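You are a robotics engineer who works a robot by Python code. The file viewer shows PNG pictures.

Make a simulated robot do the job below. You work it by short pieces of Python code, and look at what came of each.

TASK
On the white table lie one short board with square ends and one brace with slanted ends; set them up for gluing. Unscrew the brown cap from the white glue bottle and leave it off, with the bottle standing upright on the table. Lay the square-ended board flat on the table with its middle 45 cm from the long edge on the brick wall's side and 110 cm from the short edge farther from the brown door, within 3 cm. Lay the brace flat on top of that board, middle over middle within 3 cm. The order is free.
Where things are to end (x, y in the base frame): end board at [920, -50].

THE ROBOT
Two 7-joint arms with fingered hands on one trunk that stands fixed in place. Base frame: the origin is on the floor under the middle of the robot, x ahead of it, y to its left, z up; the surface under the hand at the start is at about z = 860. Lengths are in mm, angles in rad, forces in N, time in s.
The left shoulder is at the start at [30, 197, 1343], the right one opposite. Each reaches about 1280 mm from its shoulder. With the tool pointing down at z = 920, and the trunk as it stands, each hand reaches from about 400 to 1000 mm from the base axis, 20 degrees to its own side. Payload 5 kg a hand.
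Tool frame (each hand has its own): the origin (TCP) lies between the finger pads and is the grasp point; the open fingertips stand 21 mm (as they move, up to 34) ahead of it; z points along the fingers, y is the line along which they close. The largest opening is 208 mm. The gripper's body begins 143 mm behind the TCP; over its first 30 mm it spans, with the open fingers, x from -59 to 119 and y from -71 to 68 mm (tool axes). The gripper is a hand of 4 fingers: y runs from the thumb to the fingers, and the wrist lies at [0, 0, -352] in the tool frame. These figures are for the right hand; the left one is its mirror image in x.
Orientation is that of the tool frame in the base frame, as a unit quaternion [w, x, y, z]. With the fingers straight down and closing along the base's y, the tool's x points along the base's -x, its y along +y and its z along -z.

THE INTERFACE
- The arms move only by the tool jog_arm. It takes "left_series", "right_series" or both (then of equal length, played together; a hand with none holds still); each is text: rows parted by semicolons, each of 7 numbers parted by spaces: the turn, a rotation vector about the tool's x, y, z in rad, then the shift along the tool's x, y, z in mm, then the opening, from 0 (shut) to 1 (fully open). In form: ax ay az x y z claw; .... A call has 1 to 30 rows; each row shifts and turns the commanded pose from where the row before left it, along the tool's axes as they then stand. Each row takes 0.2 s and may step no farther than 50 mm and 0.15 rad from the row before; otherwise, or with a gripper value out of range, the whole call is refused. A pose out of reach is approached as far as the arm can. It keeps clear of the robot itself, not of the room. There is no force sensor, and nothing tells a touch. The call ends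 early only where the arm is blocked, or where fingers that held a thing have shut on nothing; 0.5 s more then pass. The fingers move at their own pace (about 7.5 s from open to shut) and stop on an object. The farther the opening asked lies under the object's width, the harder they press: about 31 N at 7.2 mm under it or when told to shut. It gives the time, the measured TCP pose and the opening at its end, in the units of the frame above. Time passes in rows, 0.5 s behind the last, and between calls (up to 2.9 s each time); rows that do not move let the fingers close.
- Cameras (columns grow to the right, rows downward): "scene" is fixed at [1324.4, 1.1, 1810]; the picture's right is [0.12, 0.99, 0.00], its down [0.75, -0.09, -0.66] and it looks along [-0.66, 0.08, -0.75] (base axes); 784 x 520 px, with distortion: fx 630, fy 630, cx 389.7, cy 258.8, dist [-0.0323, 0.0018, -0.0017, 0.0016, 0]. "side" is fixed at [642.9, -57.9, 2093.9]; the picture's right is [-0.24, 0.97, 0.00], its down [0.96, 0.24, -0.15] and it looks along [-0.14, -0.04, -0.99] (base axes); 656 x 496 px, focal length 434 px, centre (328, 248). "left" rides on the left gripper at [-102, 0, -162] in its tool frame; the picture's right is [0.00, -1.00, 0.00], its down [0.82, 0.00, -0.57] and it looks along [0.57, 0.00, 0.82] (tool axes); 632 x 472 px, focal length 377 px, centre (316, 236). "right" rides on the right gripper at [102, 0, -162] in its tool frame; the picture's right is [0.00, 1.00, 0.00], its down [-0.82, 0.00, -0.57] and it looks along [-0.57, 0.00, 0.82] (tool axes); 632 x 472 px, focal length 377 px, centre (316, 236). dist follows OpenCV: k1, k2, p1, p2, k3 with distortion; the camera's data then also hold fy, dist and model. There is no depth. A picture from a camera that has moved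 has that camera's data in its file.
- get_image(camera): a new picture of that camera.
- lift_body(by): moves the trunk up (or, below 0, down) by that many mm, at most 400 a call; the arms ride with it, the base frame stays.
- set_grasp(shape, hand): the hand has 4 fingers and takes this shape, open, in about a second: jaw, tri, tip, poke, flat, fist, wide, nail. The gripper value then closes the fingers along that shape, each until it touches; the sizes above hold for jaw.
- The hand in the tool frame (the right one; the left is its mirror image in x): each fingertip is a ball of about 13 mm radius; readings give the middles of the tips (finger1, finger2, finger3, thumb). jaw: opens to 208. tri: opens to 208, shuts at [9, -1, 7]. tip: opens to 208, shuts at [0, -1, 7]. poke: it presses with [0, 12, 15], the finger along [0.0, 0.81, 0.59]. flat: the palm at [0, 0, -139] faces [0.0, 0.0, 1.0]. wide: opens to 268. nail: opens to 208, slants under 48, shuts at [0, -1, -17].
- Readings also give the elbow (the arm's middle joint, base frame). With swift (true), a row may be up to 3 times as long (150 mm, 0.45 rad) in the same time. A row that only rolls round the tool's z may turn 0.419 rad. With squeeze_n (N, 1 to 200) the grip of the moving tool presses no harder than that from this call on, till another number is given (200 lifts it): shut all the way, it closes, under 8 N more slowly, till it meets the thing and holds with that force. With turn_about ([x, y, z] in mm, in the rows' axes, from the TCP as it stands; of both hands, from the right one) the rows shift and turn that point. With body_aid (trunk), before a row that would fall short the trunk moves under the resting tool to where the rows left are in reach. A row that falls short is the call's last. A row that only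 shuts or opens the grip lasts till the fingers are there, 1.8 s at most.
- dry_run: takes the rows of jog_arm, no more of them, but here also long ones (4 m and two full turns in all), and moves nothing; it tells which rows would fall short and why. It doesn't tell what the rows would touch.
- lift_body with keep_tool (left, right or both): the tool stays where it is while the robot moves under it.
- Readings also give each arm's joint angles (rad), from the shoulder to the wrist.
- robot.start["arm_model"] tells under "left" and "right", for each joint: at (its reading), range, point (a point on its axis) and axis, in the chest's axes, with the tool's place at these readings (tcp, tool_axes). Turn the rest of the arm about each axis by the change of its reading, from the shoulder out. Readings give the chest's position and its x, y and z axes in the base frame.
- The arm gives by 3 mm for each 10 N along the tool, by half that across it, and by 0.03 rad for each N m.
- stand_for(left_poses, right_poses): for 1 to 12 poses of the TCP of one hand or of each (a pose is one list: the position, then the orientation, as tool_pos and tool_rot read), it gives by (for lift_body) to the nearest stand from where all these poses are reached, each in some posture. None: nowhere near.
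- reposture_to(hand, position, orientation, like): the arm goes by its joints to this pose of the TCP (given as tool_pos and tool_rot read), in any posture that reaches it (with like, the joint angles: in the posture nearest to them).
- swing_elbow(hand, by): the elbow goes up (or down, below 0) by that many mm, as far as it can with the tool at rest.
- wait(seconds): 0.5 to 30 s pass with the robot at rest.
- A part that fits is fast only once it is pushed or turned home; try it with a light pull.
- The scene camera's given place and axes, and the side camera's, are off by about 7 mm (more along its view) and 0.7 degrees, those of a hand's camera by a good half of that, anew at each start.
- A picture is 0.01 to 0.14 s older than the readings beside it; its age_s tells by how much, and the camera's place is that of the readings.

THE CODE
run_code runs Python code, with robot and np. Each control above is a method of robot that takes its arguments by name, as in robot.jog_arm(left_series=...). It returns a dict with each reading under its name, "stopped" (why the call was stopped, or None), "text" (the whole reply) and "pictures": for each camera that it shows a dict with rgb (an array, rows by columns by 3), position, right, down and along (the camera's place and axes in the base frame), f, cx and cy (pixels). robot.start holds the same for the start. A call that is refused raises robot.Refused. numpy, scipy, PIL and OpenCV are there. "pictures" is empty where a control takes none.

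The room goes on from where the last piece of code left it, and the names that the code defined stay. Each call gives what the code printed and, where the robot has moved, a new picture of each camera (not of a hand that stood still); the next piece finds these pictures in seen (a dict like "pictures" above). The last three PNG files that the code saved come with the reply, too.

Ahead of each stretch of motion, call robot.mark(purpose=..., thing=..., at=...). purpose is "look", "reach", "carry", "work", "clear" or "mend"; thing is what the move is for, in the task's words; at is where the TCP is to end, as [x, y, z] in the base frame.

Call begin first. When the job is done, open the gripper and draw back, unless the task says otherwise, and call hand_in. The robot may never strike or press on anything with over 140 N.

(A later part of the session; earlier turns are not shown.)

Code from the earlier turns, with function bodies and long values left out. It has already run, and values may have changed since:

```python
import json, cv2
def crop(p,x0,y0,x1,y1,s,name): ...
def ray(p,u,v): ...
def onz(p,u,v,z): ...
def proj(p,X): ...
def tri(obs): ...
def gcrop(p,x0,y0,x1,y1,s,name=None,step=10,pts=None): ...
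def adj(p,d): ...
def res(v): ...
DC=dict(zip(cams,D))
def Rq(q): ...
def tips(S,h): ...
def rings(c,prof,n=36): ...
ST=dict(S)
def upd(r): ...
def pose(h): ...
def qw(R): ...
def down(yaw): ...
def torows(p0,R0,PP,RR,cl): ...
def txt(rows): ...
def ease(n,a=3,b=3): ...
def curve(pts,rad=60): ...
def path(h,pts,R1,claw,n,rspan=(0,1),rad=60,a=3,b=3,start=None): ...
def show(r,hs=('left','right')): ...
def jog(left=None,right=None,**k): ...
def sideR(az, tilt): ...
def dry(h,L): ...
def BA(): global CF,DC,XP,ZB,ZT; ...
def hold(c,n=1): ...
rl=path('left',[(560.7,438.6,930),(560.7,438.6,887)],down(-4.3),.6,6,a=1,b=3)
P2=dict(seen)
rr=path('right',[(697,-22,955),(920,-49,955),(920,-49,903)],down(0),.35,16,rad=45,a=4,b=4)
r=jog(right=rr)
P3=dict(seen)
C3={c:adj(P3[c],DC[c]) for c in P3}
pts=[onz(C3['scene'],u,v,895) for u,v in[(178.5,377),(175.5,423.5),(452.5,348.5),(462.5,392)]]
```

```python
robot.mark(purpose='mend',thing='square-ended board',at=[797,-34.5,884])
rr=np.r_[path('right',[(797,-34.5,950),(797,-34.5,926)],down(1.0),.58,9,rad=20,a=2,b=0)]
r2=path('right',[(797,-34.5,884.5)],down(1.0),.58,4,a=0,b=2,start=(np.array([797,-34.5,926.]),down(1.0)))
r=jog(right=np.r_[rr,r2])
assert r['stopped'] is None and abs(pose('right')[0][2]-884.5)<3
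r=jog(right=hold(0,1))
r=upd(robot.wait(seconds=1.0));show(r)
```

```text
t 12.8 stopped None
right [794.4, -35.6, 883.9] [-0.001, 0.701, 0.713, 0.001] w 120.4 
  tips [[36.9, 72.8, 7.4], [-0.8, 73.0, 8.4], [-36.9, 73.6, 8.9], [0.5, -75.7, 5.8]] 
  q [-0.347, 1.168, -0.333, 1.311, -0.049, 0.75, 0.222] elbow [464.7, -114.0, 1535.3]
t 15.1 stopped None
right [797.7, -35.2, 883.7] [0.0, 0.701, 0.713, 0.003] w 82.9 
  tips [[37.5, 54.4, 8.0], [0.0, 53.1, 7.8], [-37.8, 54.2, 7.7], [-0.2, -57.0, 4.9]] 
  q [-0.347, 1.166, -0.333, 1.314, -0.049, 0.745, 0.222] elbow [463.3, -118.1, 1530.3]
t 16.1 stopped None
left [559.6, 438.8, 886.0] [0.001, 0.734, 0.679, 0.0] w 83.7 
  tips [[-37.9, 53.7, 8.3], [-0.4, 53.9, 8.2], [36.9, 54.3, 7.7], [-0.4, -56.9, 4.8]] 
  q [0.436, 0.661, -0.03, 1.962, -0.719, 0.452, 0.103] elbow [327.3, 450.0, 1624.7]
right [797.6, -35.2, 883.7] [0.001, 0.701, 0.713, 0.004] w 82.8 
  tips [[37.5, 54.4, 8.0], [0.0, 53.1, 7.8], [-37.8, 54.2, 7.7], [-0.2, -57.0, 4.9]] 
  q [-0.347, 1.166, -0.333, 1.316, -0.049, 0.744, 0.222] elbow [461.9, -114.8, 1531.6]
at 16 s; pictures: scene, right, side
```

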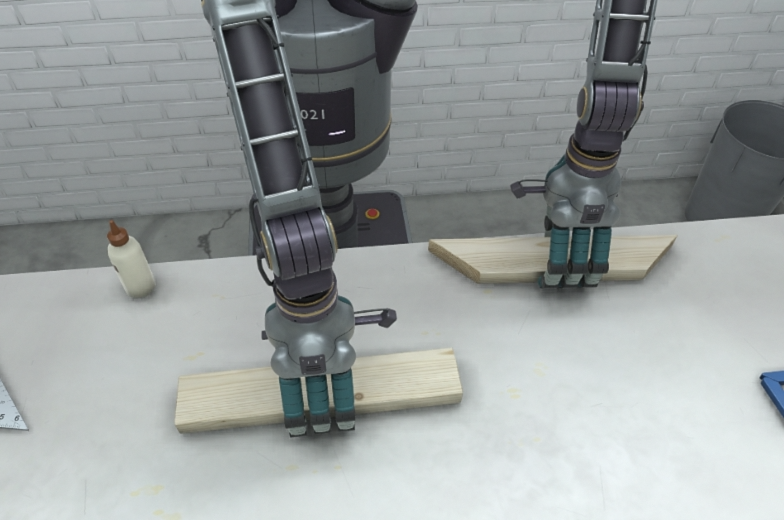

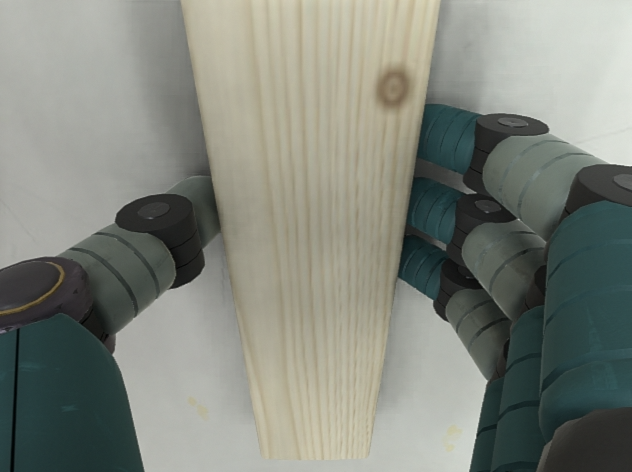

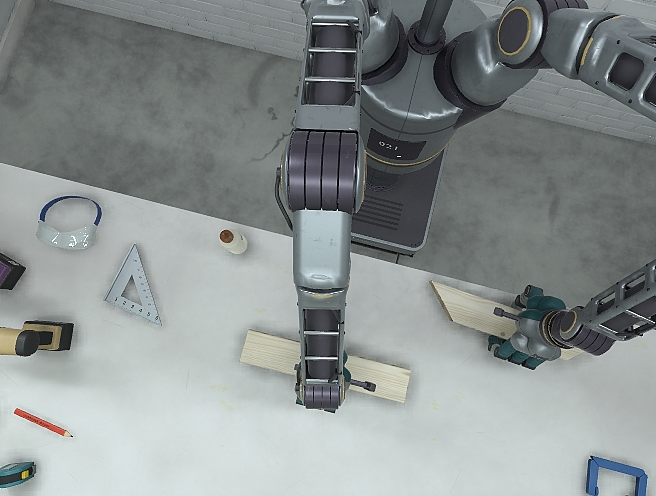

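```python
P4=dict(seen)
def track(a,b,u,v,w=22,s=25):
    A=cv2.cvtColor(a['rgb'],cv2.COLOR_RGB2GRAY).astype(np.float32);B=cv2.cvtColor(b['rgb'],cv2.COLOR_RGB2GRAY).astype(np.float32)
    A=cv2.copyMakeBorder(A,80,80,80,80,cv2.BORDER_REPLICATE);B=cv2.copyMakeBorder(B,80,80,80,80,cv2.BORDER_REPLICATE);u+=80;v+=80
    M=cv2.matchTemplate(B[v-w-s:v+w+s,u-w-s:u+w+s],A[v-w:v+w,u-w:u+w],cv2.TM_CCOEFF_NORMED)
    M2=cv2.resize(M,None,fx=10,fy=10,interpolation=cv2.INTER_CUBIC);j,i=np.unravel_index(M2.argmax(),M2.shape)
    return round((i+.5)/10-.5-s,1),round((j+.5)/10-.5-s,1),round(float(M.max()),2)
def pic(c): return robot.get_image(camera=c)['pictures'][c]
robot.mark(purpose='carry',thing='square-ended board',at=[920,-50,884])
r=jog(right=np.array([[0,0,0,0,0,-d,0] for d in(2,4,4,4)],float))
q=pic('right');print(track(P4['right'],q,393,88),track(P4['right'],q,262,452,14),track(P4['right'],q,368,452,14))
```

```text
t 17.4 stopped None
right [794.8, -35.0, 897.1] [0.0, 0.701, 0.713, 0.001] w 82.5 
  tips [[37.6, 53.6, 8.8], [0.0, 53.1, 7.8], [-37.8, 54.2, 7.7], [-0.2, -57.0, 4.9]] 
  q [-0.353, 1.147, -0.335, 1.319, -0.051, 0.764, 0.222] elbow [460.2, -114.9, 1541.9]
(np.float64(-0.4), np.float64(-0.4), 0.99) (np.float64(-0.1), np.float64(0.1), 0.94) (np.float64(-0.1), np.float64(-0.6), 0.9)
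at 17 s; pictures: scene, right, side
```

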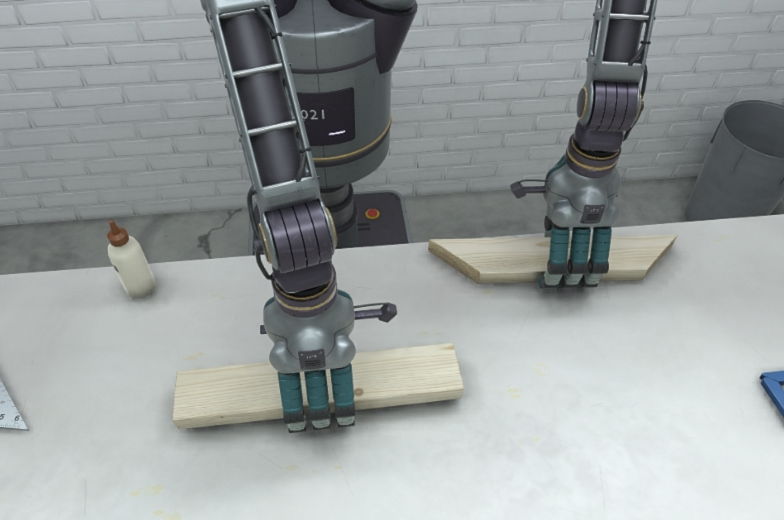

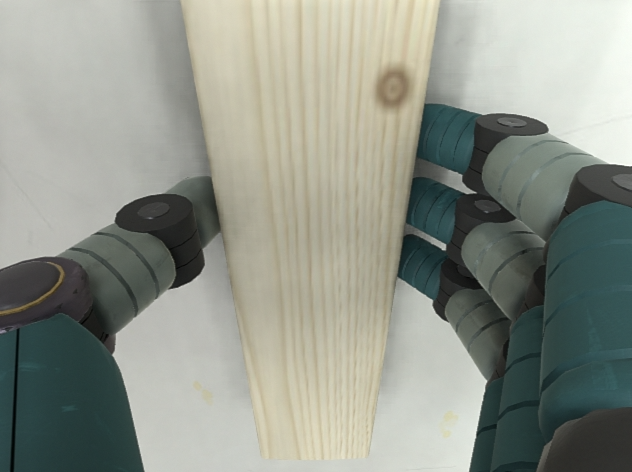

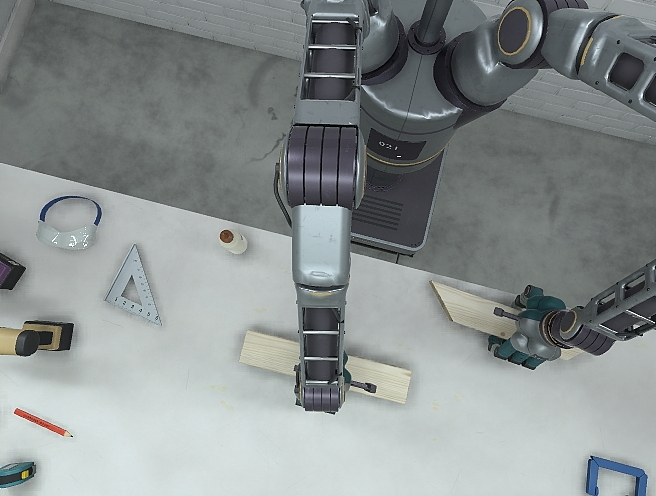

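```python
p0,_=pose('right')
rr=path('right',[(920,-50.5,p0[2]),(920,-50.5,p0[2]-14)],down(0),0,14,rad=10,a=4,b=6,rspan=(0,.85))
r=jog(right=rr)
q=pic('right');print(track(P4['right'],q,393,88),track(P4['right'],q,262,452,14),track(P4['right'],q,368,452,14))
```

```text
t 21.3 stopped None
right [920.1, -50.3, 884.4] [0.0, 0.707, 0.707, -0.001] w 82.5 
  tips [[37.6, 53.6, 8.8], [-0.5, 54.4, 9.1], [-37.8, 54.2, 7.7], [-0.2, -57.0, 4.9]] 
  q [-0.208, 1.44, -0.312, 0.637, -0.042, 1.122, 0.176] elbow [502.7, -124.9, 1391.8]
(np.float64(-0.4), np.float64(-0.4), 0.99) (np.float64(0.1), np.float64(-0.4), 0.79) (np.float64(-0.1), np.float64(-1.6), 0.82)
at 21 s; pictures: scene, right, side
```

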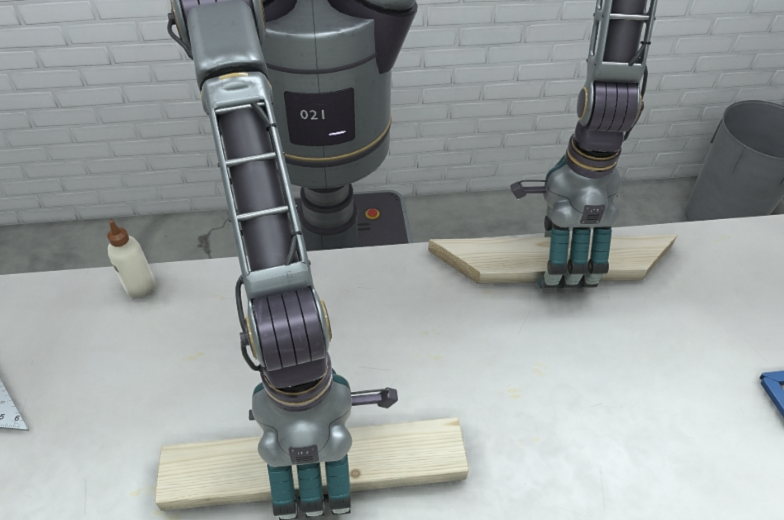

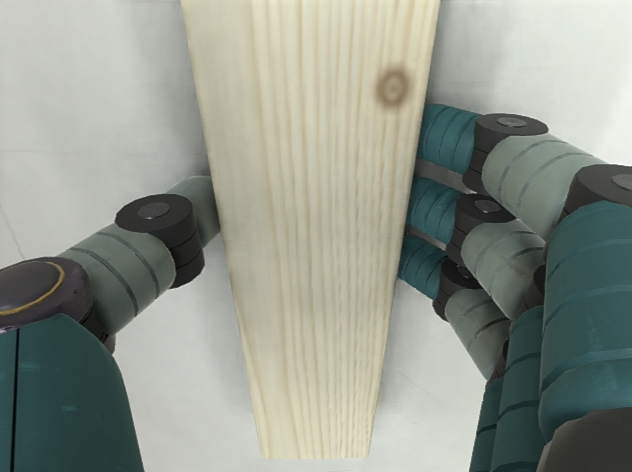

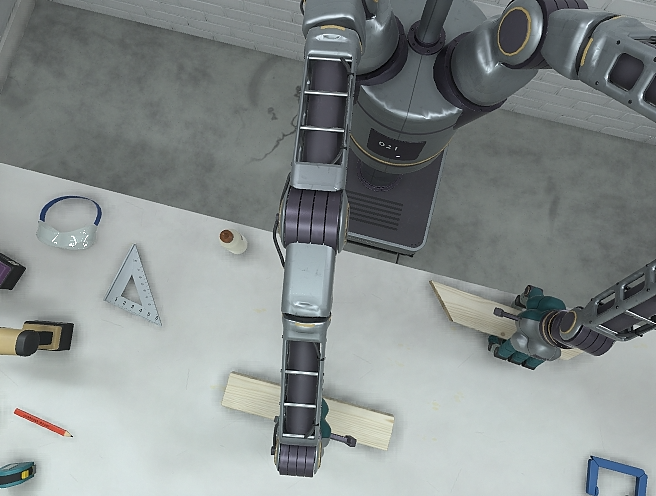

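```python
robot.mark(purpose='clear',thing='square-ended board',at=[920,-50,935])
p0,R0=pose('right')
ra=np.r_[hold(.55,1),np.array([[0,0,0,0,0,-d,.55] for d in(8,17,25)],float)]
st=(p0+R0.apply([0,0,-50]),R0)
rb=path('right',[(900,-65,1030),(640,-280,1120),(531.5,-363,1110)],down(-165),.28,22,rad=90,a=0,b=3,start=st)
print(robot.dry_run(right_series=txt(np.r_[ra,rb]))['text'])
r=jog(right=ra)
assert r['stopped'] is None and ST['right_gripper_width']>105
robot.mark(purpose='reach',thing='brown cap of the glue bottle',at=[531.5,-363,1110])
rb=path('right',[(900,-65,1030),(640,-280,1120),(531.5,-363,1110)],down(-165),.28,22,rad=90,a=0,b=3)
r=jog(right=rb,left=hold(0,len(rb)))
```

```text
every row is in reach
right fingertips at the last pose, as now bent (base frame): [[488.0, -413.0, 1099.0], [478.0, -377.0, 1099.0], [469.0, -341.0, 1100.0], [586.0, -348.0, 1103.0]]
t 23.7 stopped None
right [920.3, -50.3, 935.1] [0.001, 0.707, 0.707, 0.0] w 113.6 
  tips [[37.5, 68.9, 8.9], [-0.5, 70.2, 9.3], [-36.7, 69.9, 8.4], [-0.3, -71.3, 6.1]] 
  q [-0.234, 1.367, -0.312, 0.682, -0.045, 1.155, 0.178] elbow [494.9, -125.7, 1431.3]
t 29.2 stopped None
left [560.5, 438.5, 887.1] [0.0, 0.735, 0.678, 0.0] w 83.4 
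  tips [[-37.9, 53.7, 8.3], [-0.4, 53.9, 8.2], [36.9, 54.3, 7.7], [-0.4, -56.9, 4.8]] 
  q [0.438, 0.665, -0.028, 1.957, -0.716, 0.459, 0.099] elbow [327.9, 447.4, 1623.5]
right [530.1, -362.7, 1109.4] [0.001, 0.795, -0.607, -0.001] w 57.2 
  tips [[37.7, 41.7, 8.8], [0.5, 41.9, 8.1], [-37.1, 41.9, 8.2], [0.2, -43.9, 6.5]] 
  q [-0.773, 0.609, -1.283, 2.087, 0.391, 0.74, 2.196] elbow [260.9, -171.2, 1764.7]
at 29 s; pictures: scene, right, side
```

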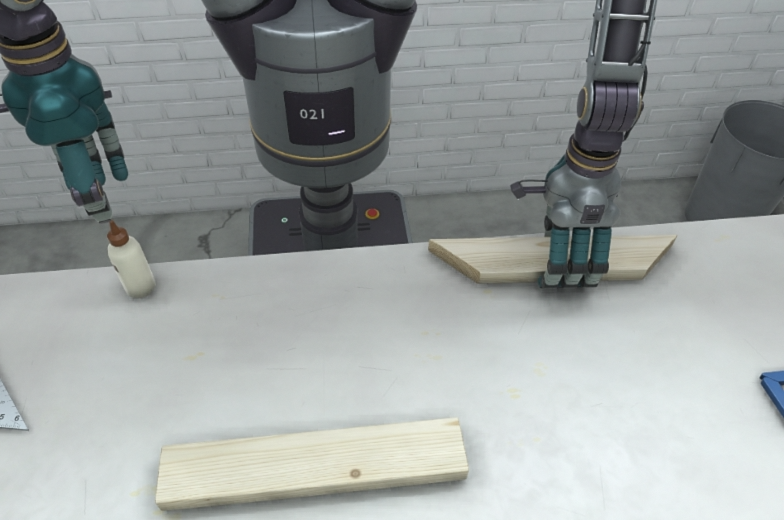

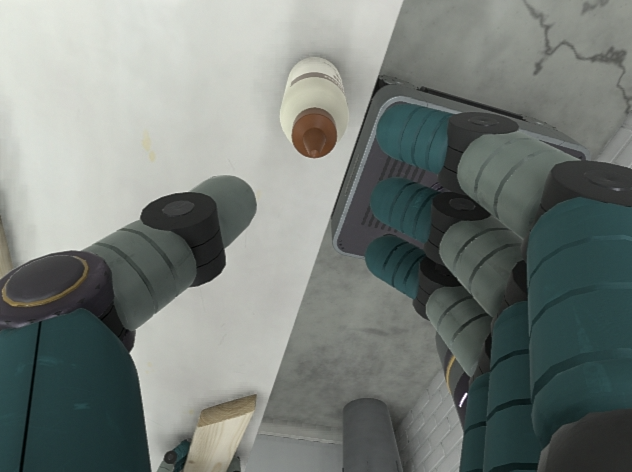

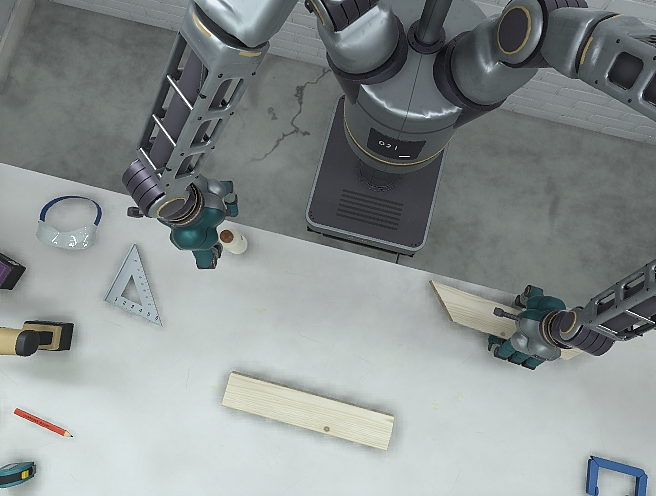

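```python
P5=dict(seen);P5['left']=pic('left');C5={c:adj(P5[c],DC[c]) for c in P5};S5=dict(ST)
pts=[onz(C5['scene'],u,v,895) for u,v in[(161,447),(156,501),(457.5,417.5),(468,469)]]
print(np.round(pts,1),np.mean(pts,0))
pts=[onz(C5['side'],u,v,895) for u,v in[(230,372),(222,404),(395,416),(387,449)]]
print(np.round(pts,1),np.mean(pts,0))
robot.mark(purpose='carry',thing='brace',at=[920,-50,922])
r=jog(left=np.array([[0,0,0,0,0,-d,0] for d in(2,4,5,5)],float))
q=pic('left');tk=[track(P5['left'],q,240,187,16),track(P5['left'],q,355,300,22)];print(tk)
if r['stopped'] is None and max(abs(t[i]) for t in tk for i in(0,1))<1.3:
    rl=path('left',[(575,425,946),(900,-25,948),(920,-50,938)],down(0),0,30,rad=30,a=7,b=7,rspan=(0.05,.9))
    r=jog(left=rl)
    q=pic('left');print([track(P5['left'],q,240,187,16),track(P5['left'],q,355,300,22)])
```

```text
[[ 879.  -279.2  895. ]
 [ 961.7 -277.5  895. ]
 [ 878.7  177.5  895. ]
 [ 962.9  177.3  895. ]] [920.59062673 -50.4629836  895.        ]
[[ 876.  -278.8  895. ]
 [ 961.2 -276.1  895. ]
 [ 874.5  179.   895. ]
 [ 960.9  177.7  895. ]] [918.15338898 -49.52076512 895.        ]
t 30.6 stopped None
left [558.2, 438.1, 902.1] [0.001, 0.735, 0.678, 0.0] w 83.5 
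  tips [[-37.9, 53.7, 8.3], [-0.4, 53.9, 8.2], [36.9, 54.3, 7.7], [-0.4, -56.9, 4.8]] 
  q [0.44, 0.634, -0.016, 1.967, -0.702, 0.478, 0.086] elbow [319.6, 450.1, 1634.8]
[(np.float64(0.6), np.float64(-0.4), 0.99), (np.float64(0.4), np.float64(-0.6), 0.99)]
t 37.4 stopped None
left [915.7, -56.7, 927.7] [-0.004, 0.711, 0.703, -0.002] w 82.8 
  tips [[-37.9, 53.7, 8.3], [-0.4, 53.9, 8.2], [36.9, 54.3, 7.7], [-0.5, -58.2, 4.3]] 
  q [-0.241, 1.726, 0.136, -0.003, -0.476, 1.515, 0.267] elbow [480.4, 46.5, 1274.0]
[(np.float64(1.6), np.float64(-0.2), 0.98), (np.float64(1.6), np.float64(0.4), 0.92)]
at 37 s; pictures: scene, left, side
```

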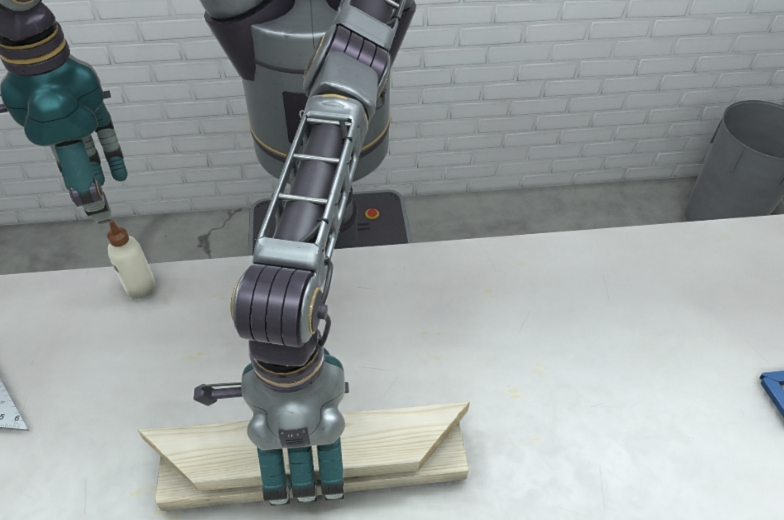

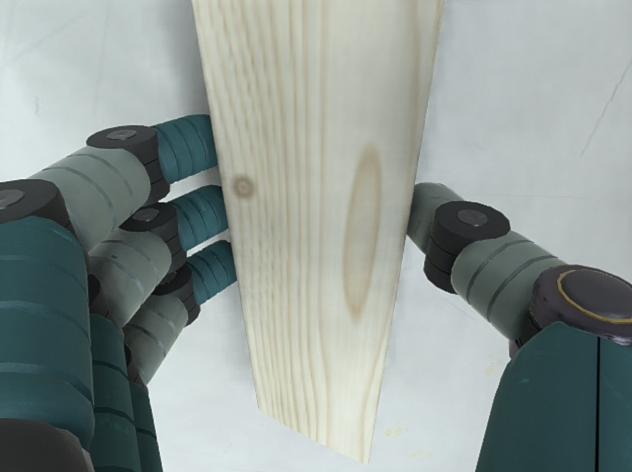

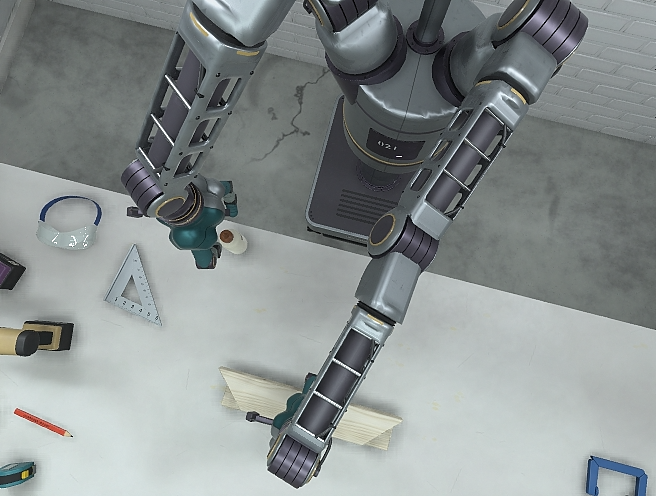

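```python
print(r['text'])
g=robot.get_image(camera='left');print(g['text']);print(g['pictures']['left']['position'],seen['left']['position'],q['position'])
P6=dict(seen);C6={c:adj(P6[c],DC[c]) for c in P6}
gcrop(P6['scene'],120,380,490,520,4,'a.png',20)
gcrop(P6['side'],205,350,415,480,6,'b.png',10)
```

```text
time: 37.4
left_tool_pos: [915.7, -56.7, 927.7]
left_tool_rot: [-0.004, 0.711, 0.703, -0.002]
left_gripper_width: 82.8
left_shape: jaw
left_fingertips: [[-37.9, 53.7, 8.3], [-0.4, 53.9, 8.2], [36.9, 54.3, 7.7], [-0.5, -58.2, 4.3]]
left_joint angles: [-0.241, 1.726, 0.136, -0.003, -0.476, 1.515, 0.267]
left_elbow: [480.4, 46.5, 1274.0]
right_tool_pos: [530.5, -365.5, 1109.5]
right_tool_rot: [0.001, 0.794, -0.608, -0.001]
right_gripper_width: 57.2
right_shape: jaw
right_fingertips: [[37.7, 41.7, 8.8], [0.5, 41.9, 8.1], [-37.1, 41.9, 8.2], [0.2, -43.9, 6.5]]
right_joint angles: [-0.784, 0.607, -1.29, 2.093, 0.393, 0.738, 2.196]
right_elbow: [257.5, -172.1, 1763.5]
left joints allow a turn about the tool's z of: [3.316, -2.618]
trunk travel left (down, up): [-195.0, 295.0]
chest position: [5.7, -0.7, 1341.7]
chest axes: [[1.0, -0.0001, -0.0048], [0.0001, 1.0, 0.0014], [0.0048, -0.0014, 1.0]]
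taken
[ 915.4 -158.4 1089.1] [ 915.4 -158.4 1089.1] [ 915.4 -158.4 1089.1]
at 37 s; pictures: a.png, b.png
```

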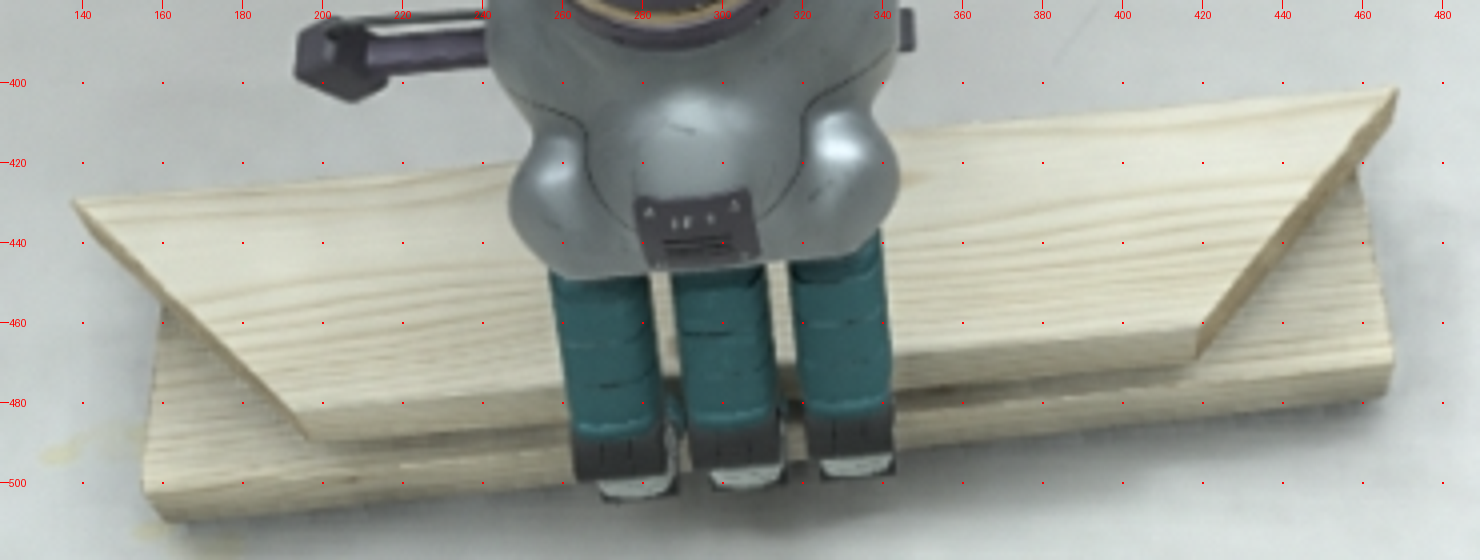

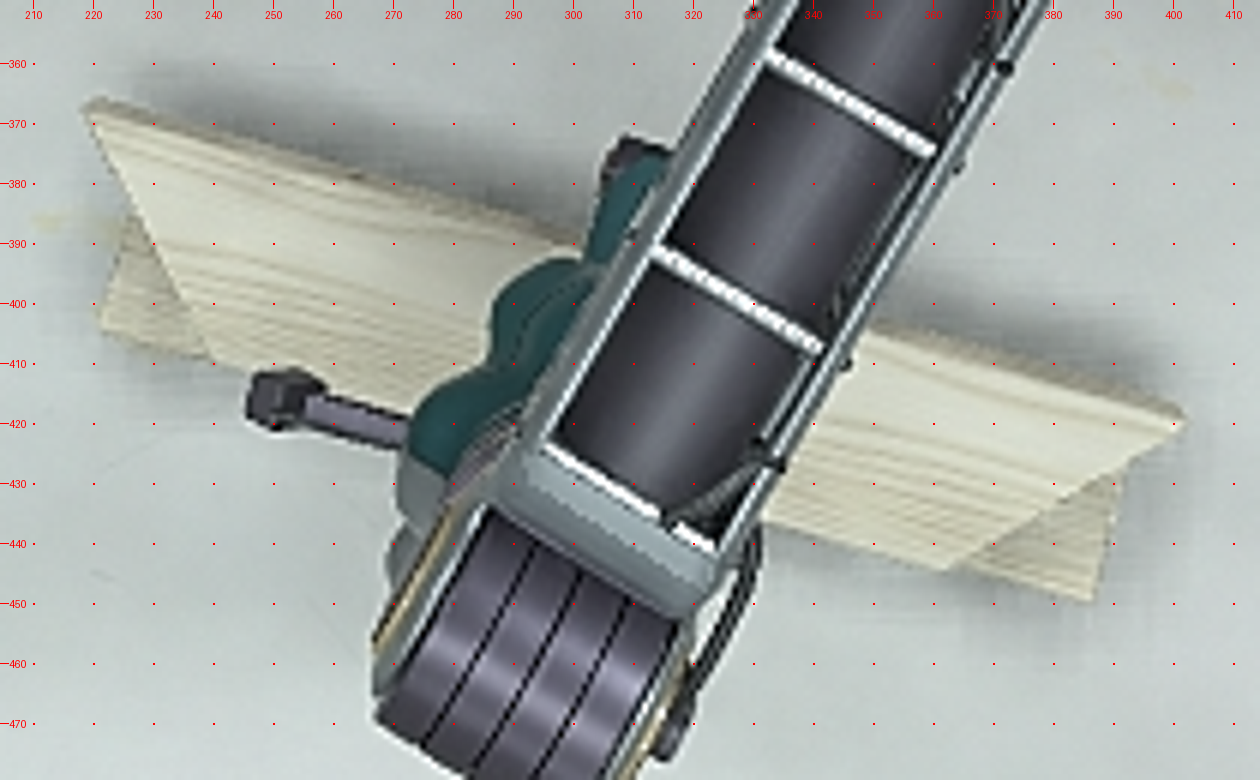

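```python
p0,R0=pose('left')
r=jog(left=path('left',[p0+[0,5,-8]],down(0),0,4,a=1,b=2))
q=pic('left');print([track(P5['left'],q,240,187,16),track(P5['left'],q,355,300,22)])
```

```text
t 38.7 stopped None
left [925.5, -46.7, 931.0] [0.004, 0.704, 0.71, 0.003] w 82.8 
  tips [[-37.9, 53.7, 8.3], [-0.4, 53.9, 8.2], [36.9, 54.3, 7.7], [-0.1, -57.5, 4.8]] 
  q [-0.208, 1.527, 0.126, 0.396, -0.483, 1.314, 0.372] elbow [501.3, 92.3, 1353.9]
[(np.float64(1.4), np.float64(-0.4), 0.98), (np.float64(1.4), np.float64(-0.1), 0.94)]
at 39 s; pictures: scene, left, side
```

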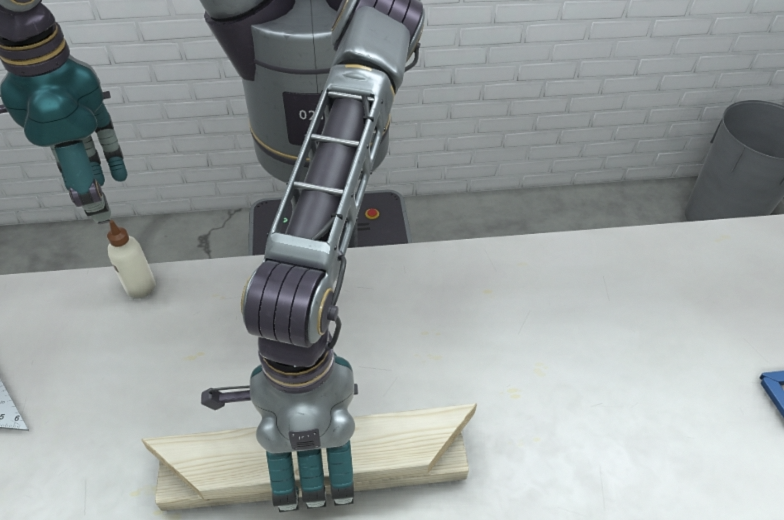

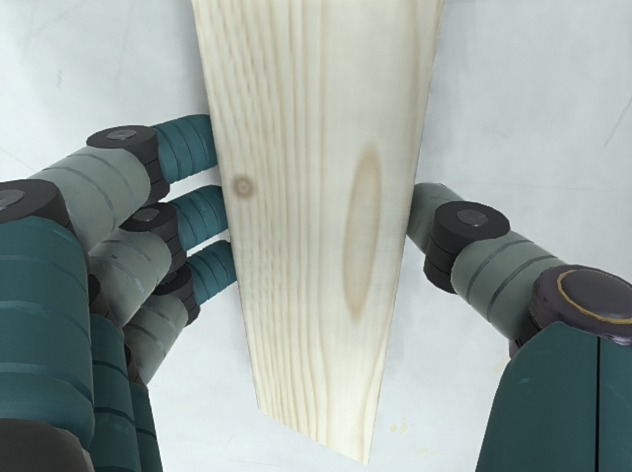

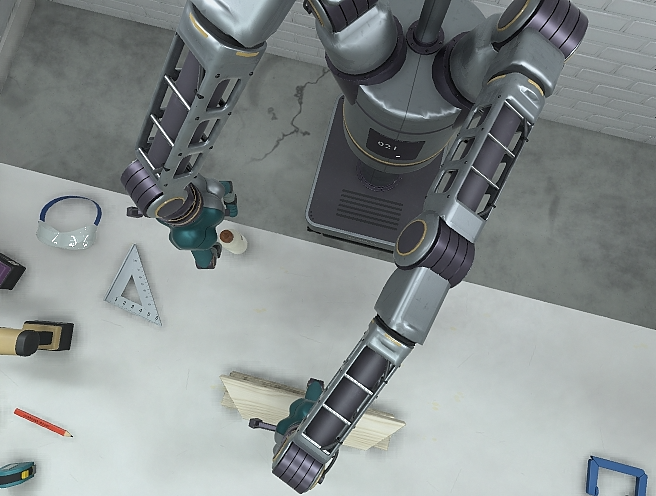

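```python
p0,R0=pose('left')
r=jog(left=path('left',[p0+[-2,-4,-4],p0+[-2,-4,-9.5]],R0,0,5,a=1,b=2,rad=3))
q=pic('left');print([track(P5['left'],q,240,187,16),track(P5['left'],q,355,300,22)])
```

```text
t 39.8 stopped None
left [921.8, -50.2, 924.2] [0.004, 0.703, 0.711, 0.002] w 82.7 
  tips [[-37.9, 53.7, 8.3], [-0.4, 53.9, 8.2], [36.9, 54.3, 7.7], [-0.1, -57.5, 4.8]] 
  q [-0.209, 1.532, 0.124, 0.401, -0.483, 1.309, 0.377] elbow [499.8, 88.8, 1356.0]
[(np.float64(0.6), np.float64(-0.4), 0.98), (np.float64(0.8), np.float64(1.2), 0.93)]
at 40 s; pictures: scene, left, side
```

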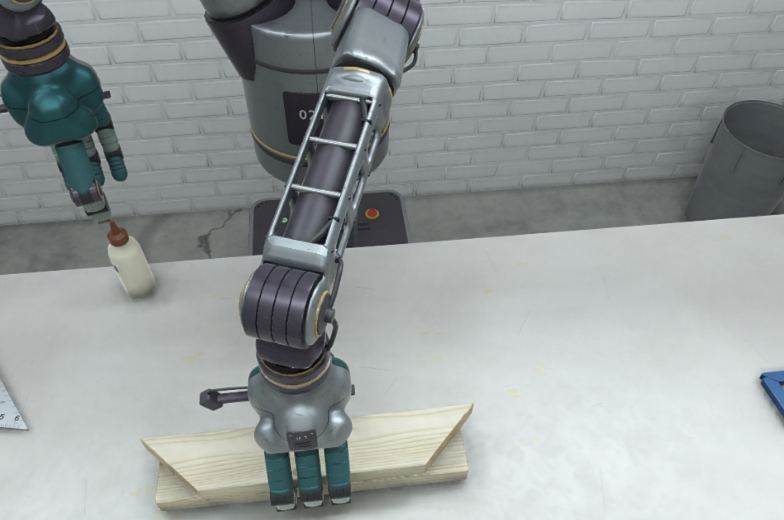

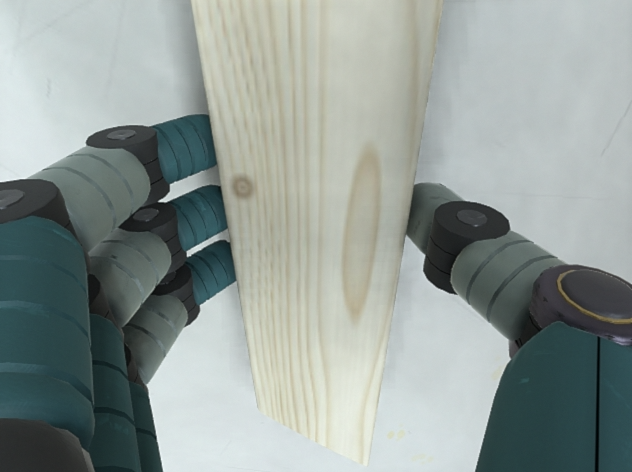

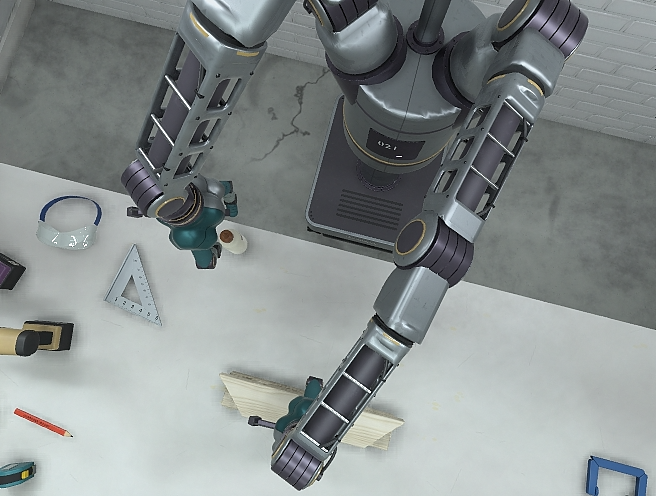

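```python
def intool(h,C,Sx,u,v,xp):
    o,d=ray(C,u,v);p,R=np.array(Sx[h+'_tool_pos']),Rq(Sx[h+'_tool_rot']);o=R.inv().apply(o-p);d=R.inv().apply(d);return (o+d*(xp-o[0])/d[0]).round(1)
for u,v,x in[(477,122,51),(612,178,52),(177,208,16),(48,278,18),(403,134,37),(398,201,0),(387,255,-37),(228,202,0)]:print(intool('right',C5['right'],S5,u,v,x))
prof=[(27,861),(27,972),(16.5,994),(16.5,1009),(3,1040)]
pts=rings((531.5,-363),prof)
gcrop(P5['right'],255,45,375,170,8,'a.png',10,proj(C5['right'],pts))
gcrop(P5['right'],255,45,375,170,8,'b.png',10)
gcrop(P5['scene'],90,210,180,310,10,'c.png',10,proj(C5['scene'],pts))
```

```text
[ 51.   57.4 -20.2]
[ 52.   75.8 -68.6]
[ 16.  -60.9 -22.6]
[ 18.  -87.3 -68.9]
[37.  36.7  6.1]
[ 0.  39.7 10.4]
[-37.   38.2  12.6]
[  0.  -47.9  10.1]
at 40 s; pictures: a.png, b.png, c.png
```

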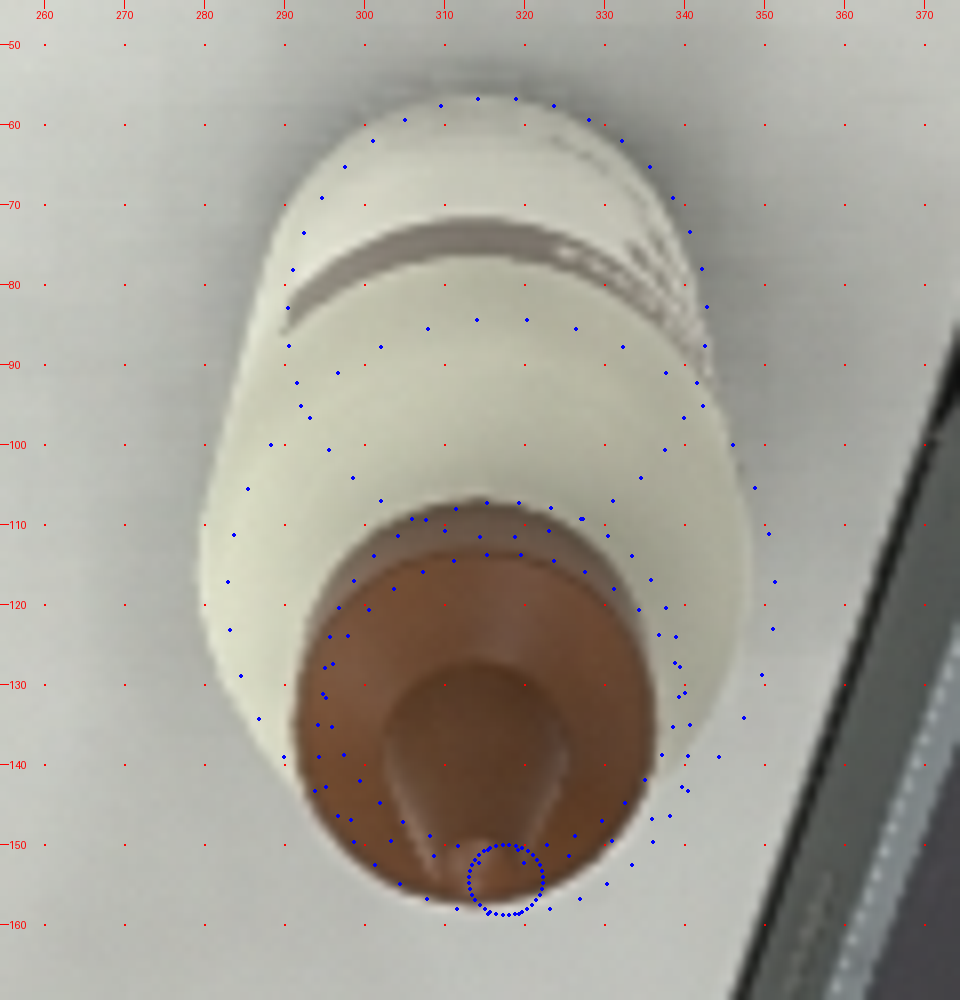

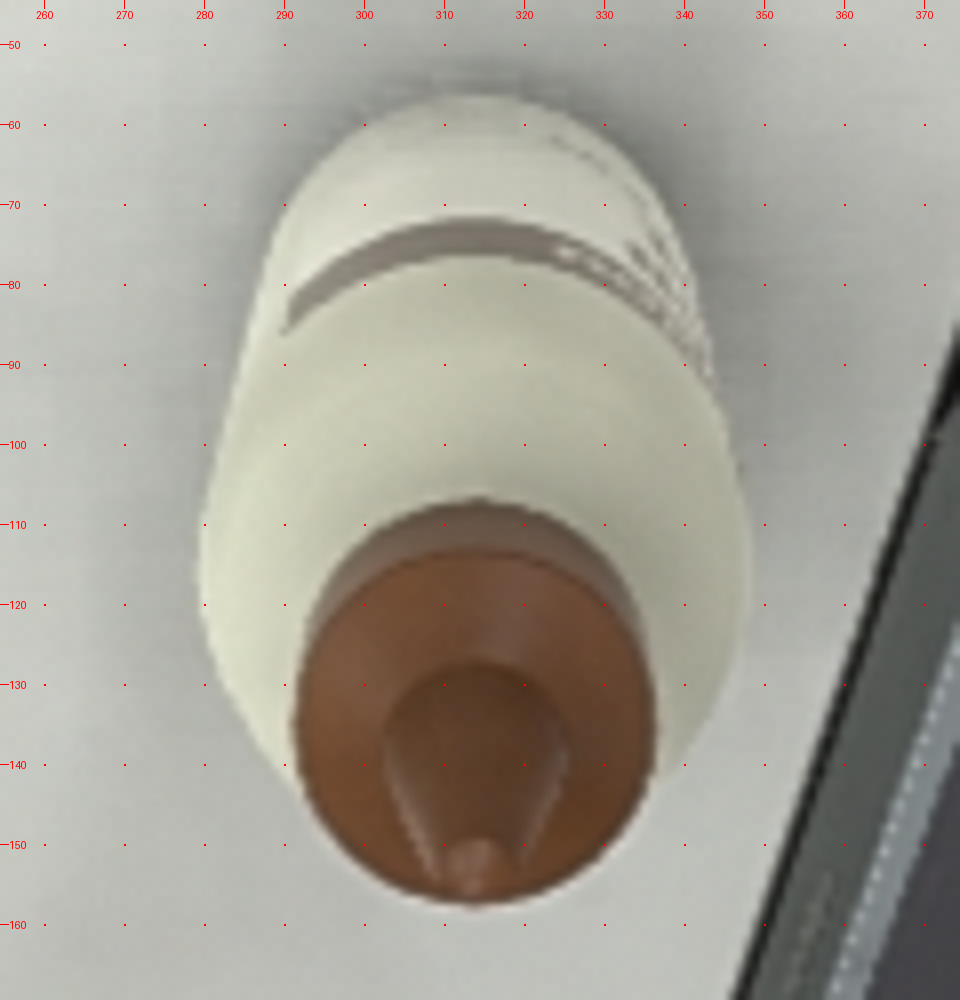

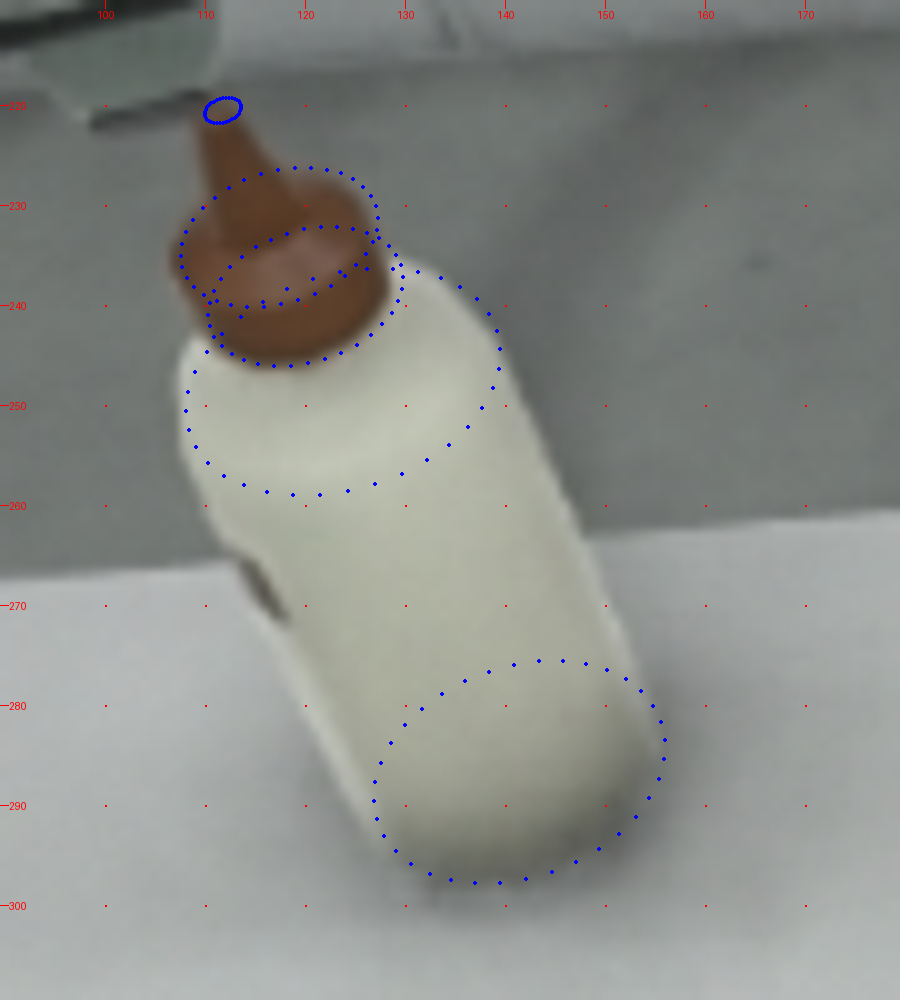

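```python
RL=sideR(-80,10);zl=RL.apply([0,0,1]);BT=np.array([533,-363,924.])
pre=BT-zl*95+[0,0,8]
p0,R0=pose('left')
ra=np.r_[hold(.55,1),np.array([[0,0,0,0,y,-d,.55] for y,d in((0,8),(0,17),(-3,25))],float)]
way=[(900,-55,1040),(700,-140,1045),pre-zl*45+[15,0,15],pre]
rb=path('left',way,RL,.45,19,rad=80,a=1,b=4,rspan=(.08,.92),start=(p0+R0.apply([0,-3,-50]),R0))
t=robot.dry_run(left_series=txt(np.r_[ra,rb]))['text'];print(t)
assert t.startswith('every row')
robot.mark(purpose='clear',thing='brace',at=[919,-50,974])
r=jog(left=ra)
assert r['stopped'] is None and ST['left_gripper_width']>105
robot.mark(purpose='reach',thing='white glue bottle',at=[float(v) for v in BT])
r=jog(left=path('left',way,RL,.45,19,rad=80,a=1,b=4,rspan=(.08,.92)));print(pre,qw(RL))
```

```text
every row is in reach
left fingertips at the last pose, as now bent (base frame): [[571.0, -274.0, 979.0], [570.0, -268.0, 943.0], [569.0, -261.0, 906.0], [460.0, -284.0, 943.0]]
t 42.9 stopped None
left [916.1, -47.9, 971.0] [0.005, 0.703, 0.711, 0.004] w 113.2 
  tips [[-37.3, 70.2, 9.5], [-0.2, 70.4, 8.3], [37.8, 70.0, 8.1], [-0.1, -72.1, 5.0]] 
  q [-0.218, 1.414, 0.117, 0.552, -0.478, 1.283, 0.41] elbow [498.0, 105.5, 1410.5]
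t 47.9 stopped None
left [518.2, -272.4, 949.5] [0.491, 0.492, 0.588, -0.414] w 93.3 
  tips [[-37.4, 60.3, 8.1], [-0.1, 59.9, 7.9], [36.7, 59.1, 8.8], [-0.9, -62.0, 5.7]] 
  q [0.911, 1.747, 0.845, 2.053, -0.414, 0.01, -0.216] elbow [340.3, 486.8, 1119.2]
[ 516.75404319 -270.86460051  948.49657688] [0.492403876506104, 0.492403876506104, 0.5868240888334653, -0.4131759111665348]
at 48 s; pictures: scene, left, side
```

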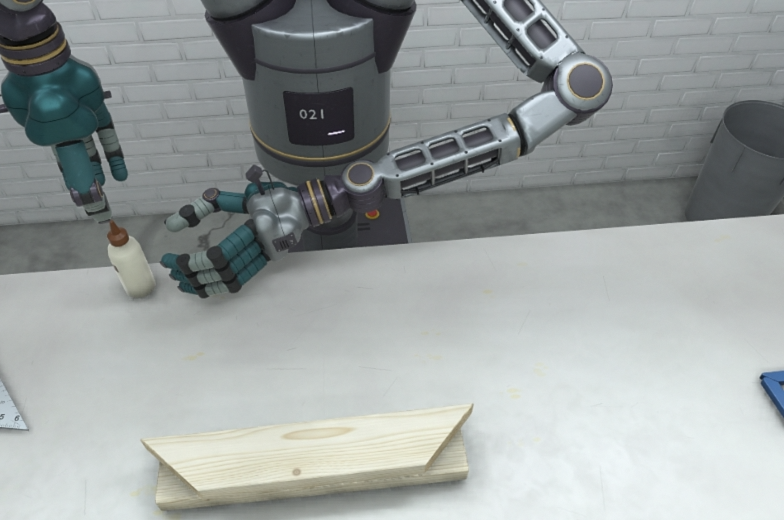

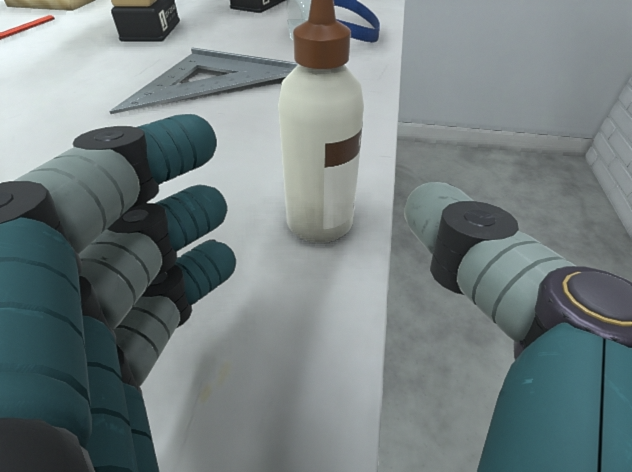

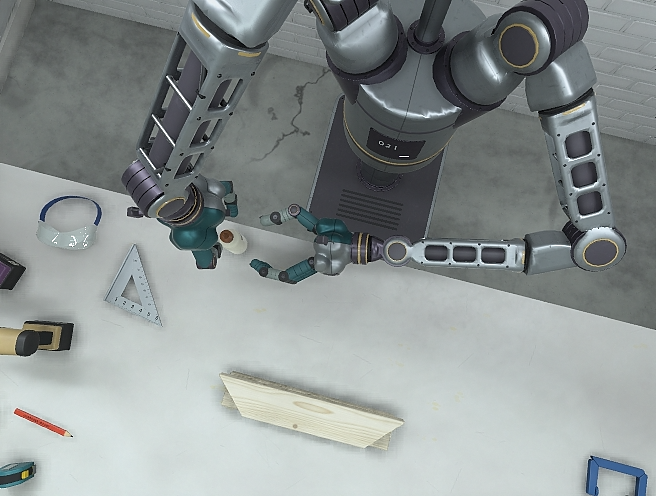

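```python
P7=dict(seen);C7={c:adj(P7[c],DC[c]) for c in P7};S7=dict(ST)
prof=[(27,861),(27,972),(16.3,994),(16.3,1008),(3,1040)]
pts=rings((533,-363),prof)
gcrop(P7['left'],250,0,400,250,5,'a.png',10,proj(C7['left'],pts))
gcrop(P7['left'],270,0,375,110,9,'b.png',10,proj(C7['left'],pts))
```

```text
at 48 s; pictures: a.png, b.png
```

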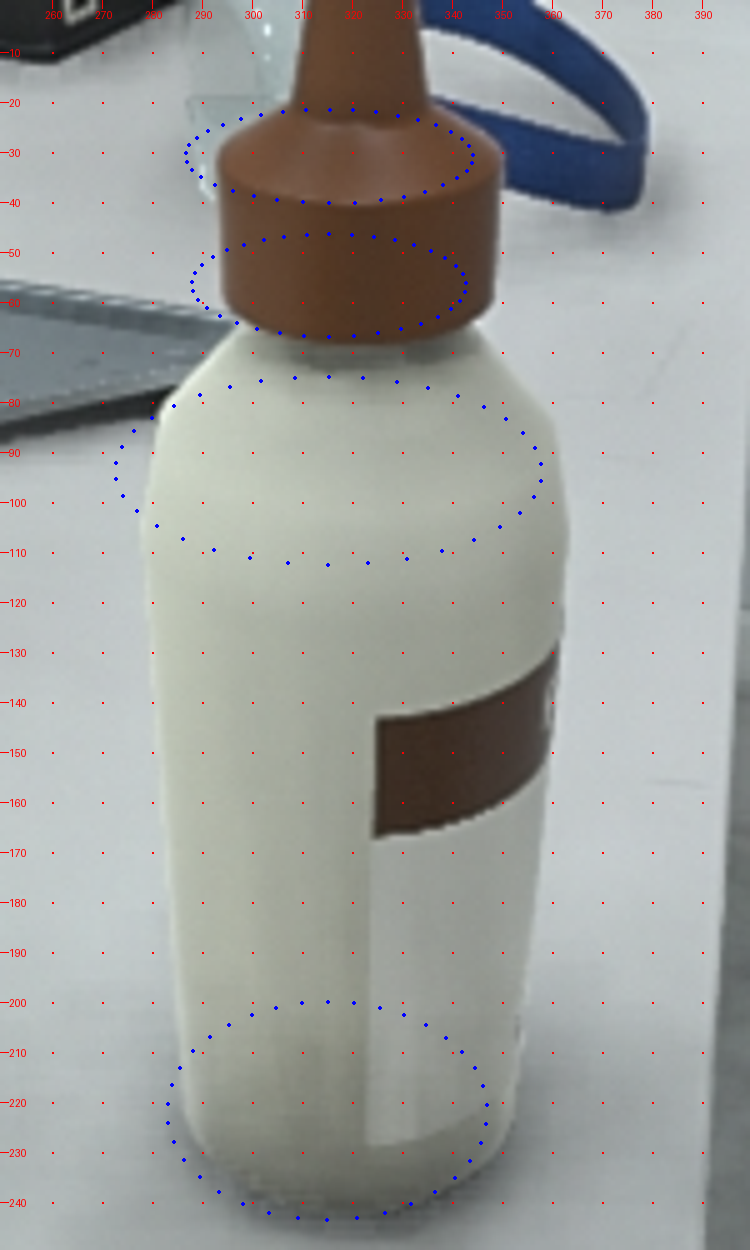

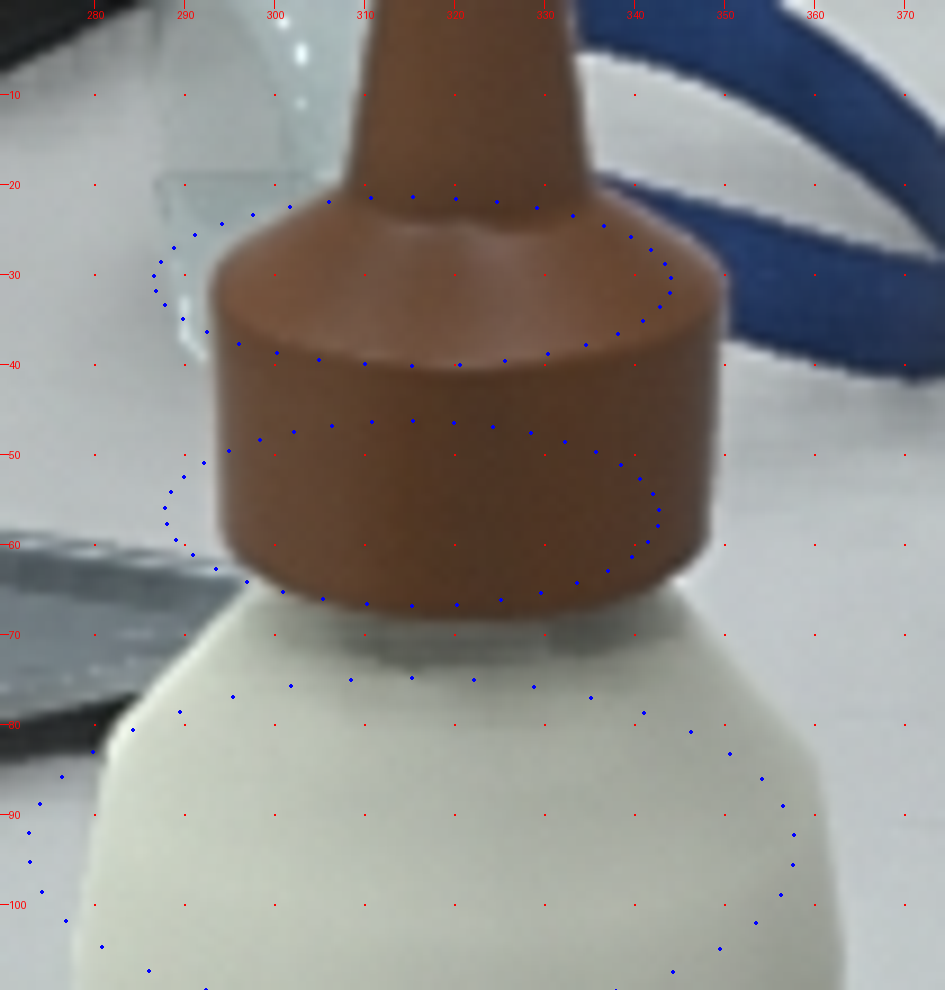

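```python
RL=sideR(-80,8);hz=np.array([np.cos(np.radians(-80)),np.sin(np.radians(-80)),0])
LT=np.array([531.3,-363.5,922])-5*hz
robot.mark(purpose='reach',thing='white glue bottle',at=[float(v) for v in LT])
r=jog(left=path('left',[LT],RL,.42,8,a=2,b=3));print(LT)
assert r['stopped'] is None
q=pic('left');gcrop(q,150,0,480,400,3,'a.png',20)
if np.linalg.norm(pose('left')[0]-LT)<3.5:
    r=jog(left=hold(0,1))
```

```text
t 50.0 stopped None
left [530.4, -358.0, 921.5] [0.502, 0.485, 0.578, -0.422] w 86.9 
  tips [[-37.0, 55.5, 8.3], [-0.4, 55.7, 7.3], [36.6, 55.6, 8.0], [-0.3, -58.8, 5.6]] 
  q [0.805, 1.927, 0.873, 1.888, -0.445, 0.0, -0.251] elbow [356.9, 406.3, 1062.2]
[ 530.43175911 -358.57596123  922.        ]
t 52.7 stopped None
left [530.4, -358.2, 921.7] [0.502, 0.485, 0.579, -0.421] w 51.0 
  tips [[-36.7, 36.9, 8.0], [-0.1, 36.6, 8.1], [37.2, 37.1, 7.8], [0.3, -39.9, 5.1]] 
  q [0.803, 1.923, 0.871, 1.892, -0.443, -0.003, -0.251] elbow [358.7, 407.0, 1061.0]
at 53 s; pictures: scene, left, side, a.png
```

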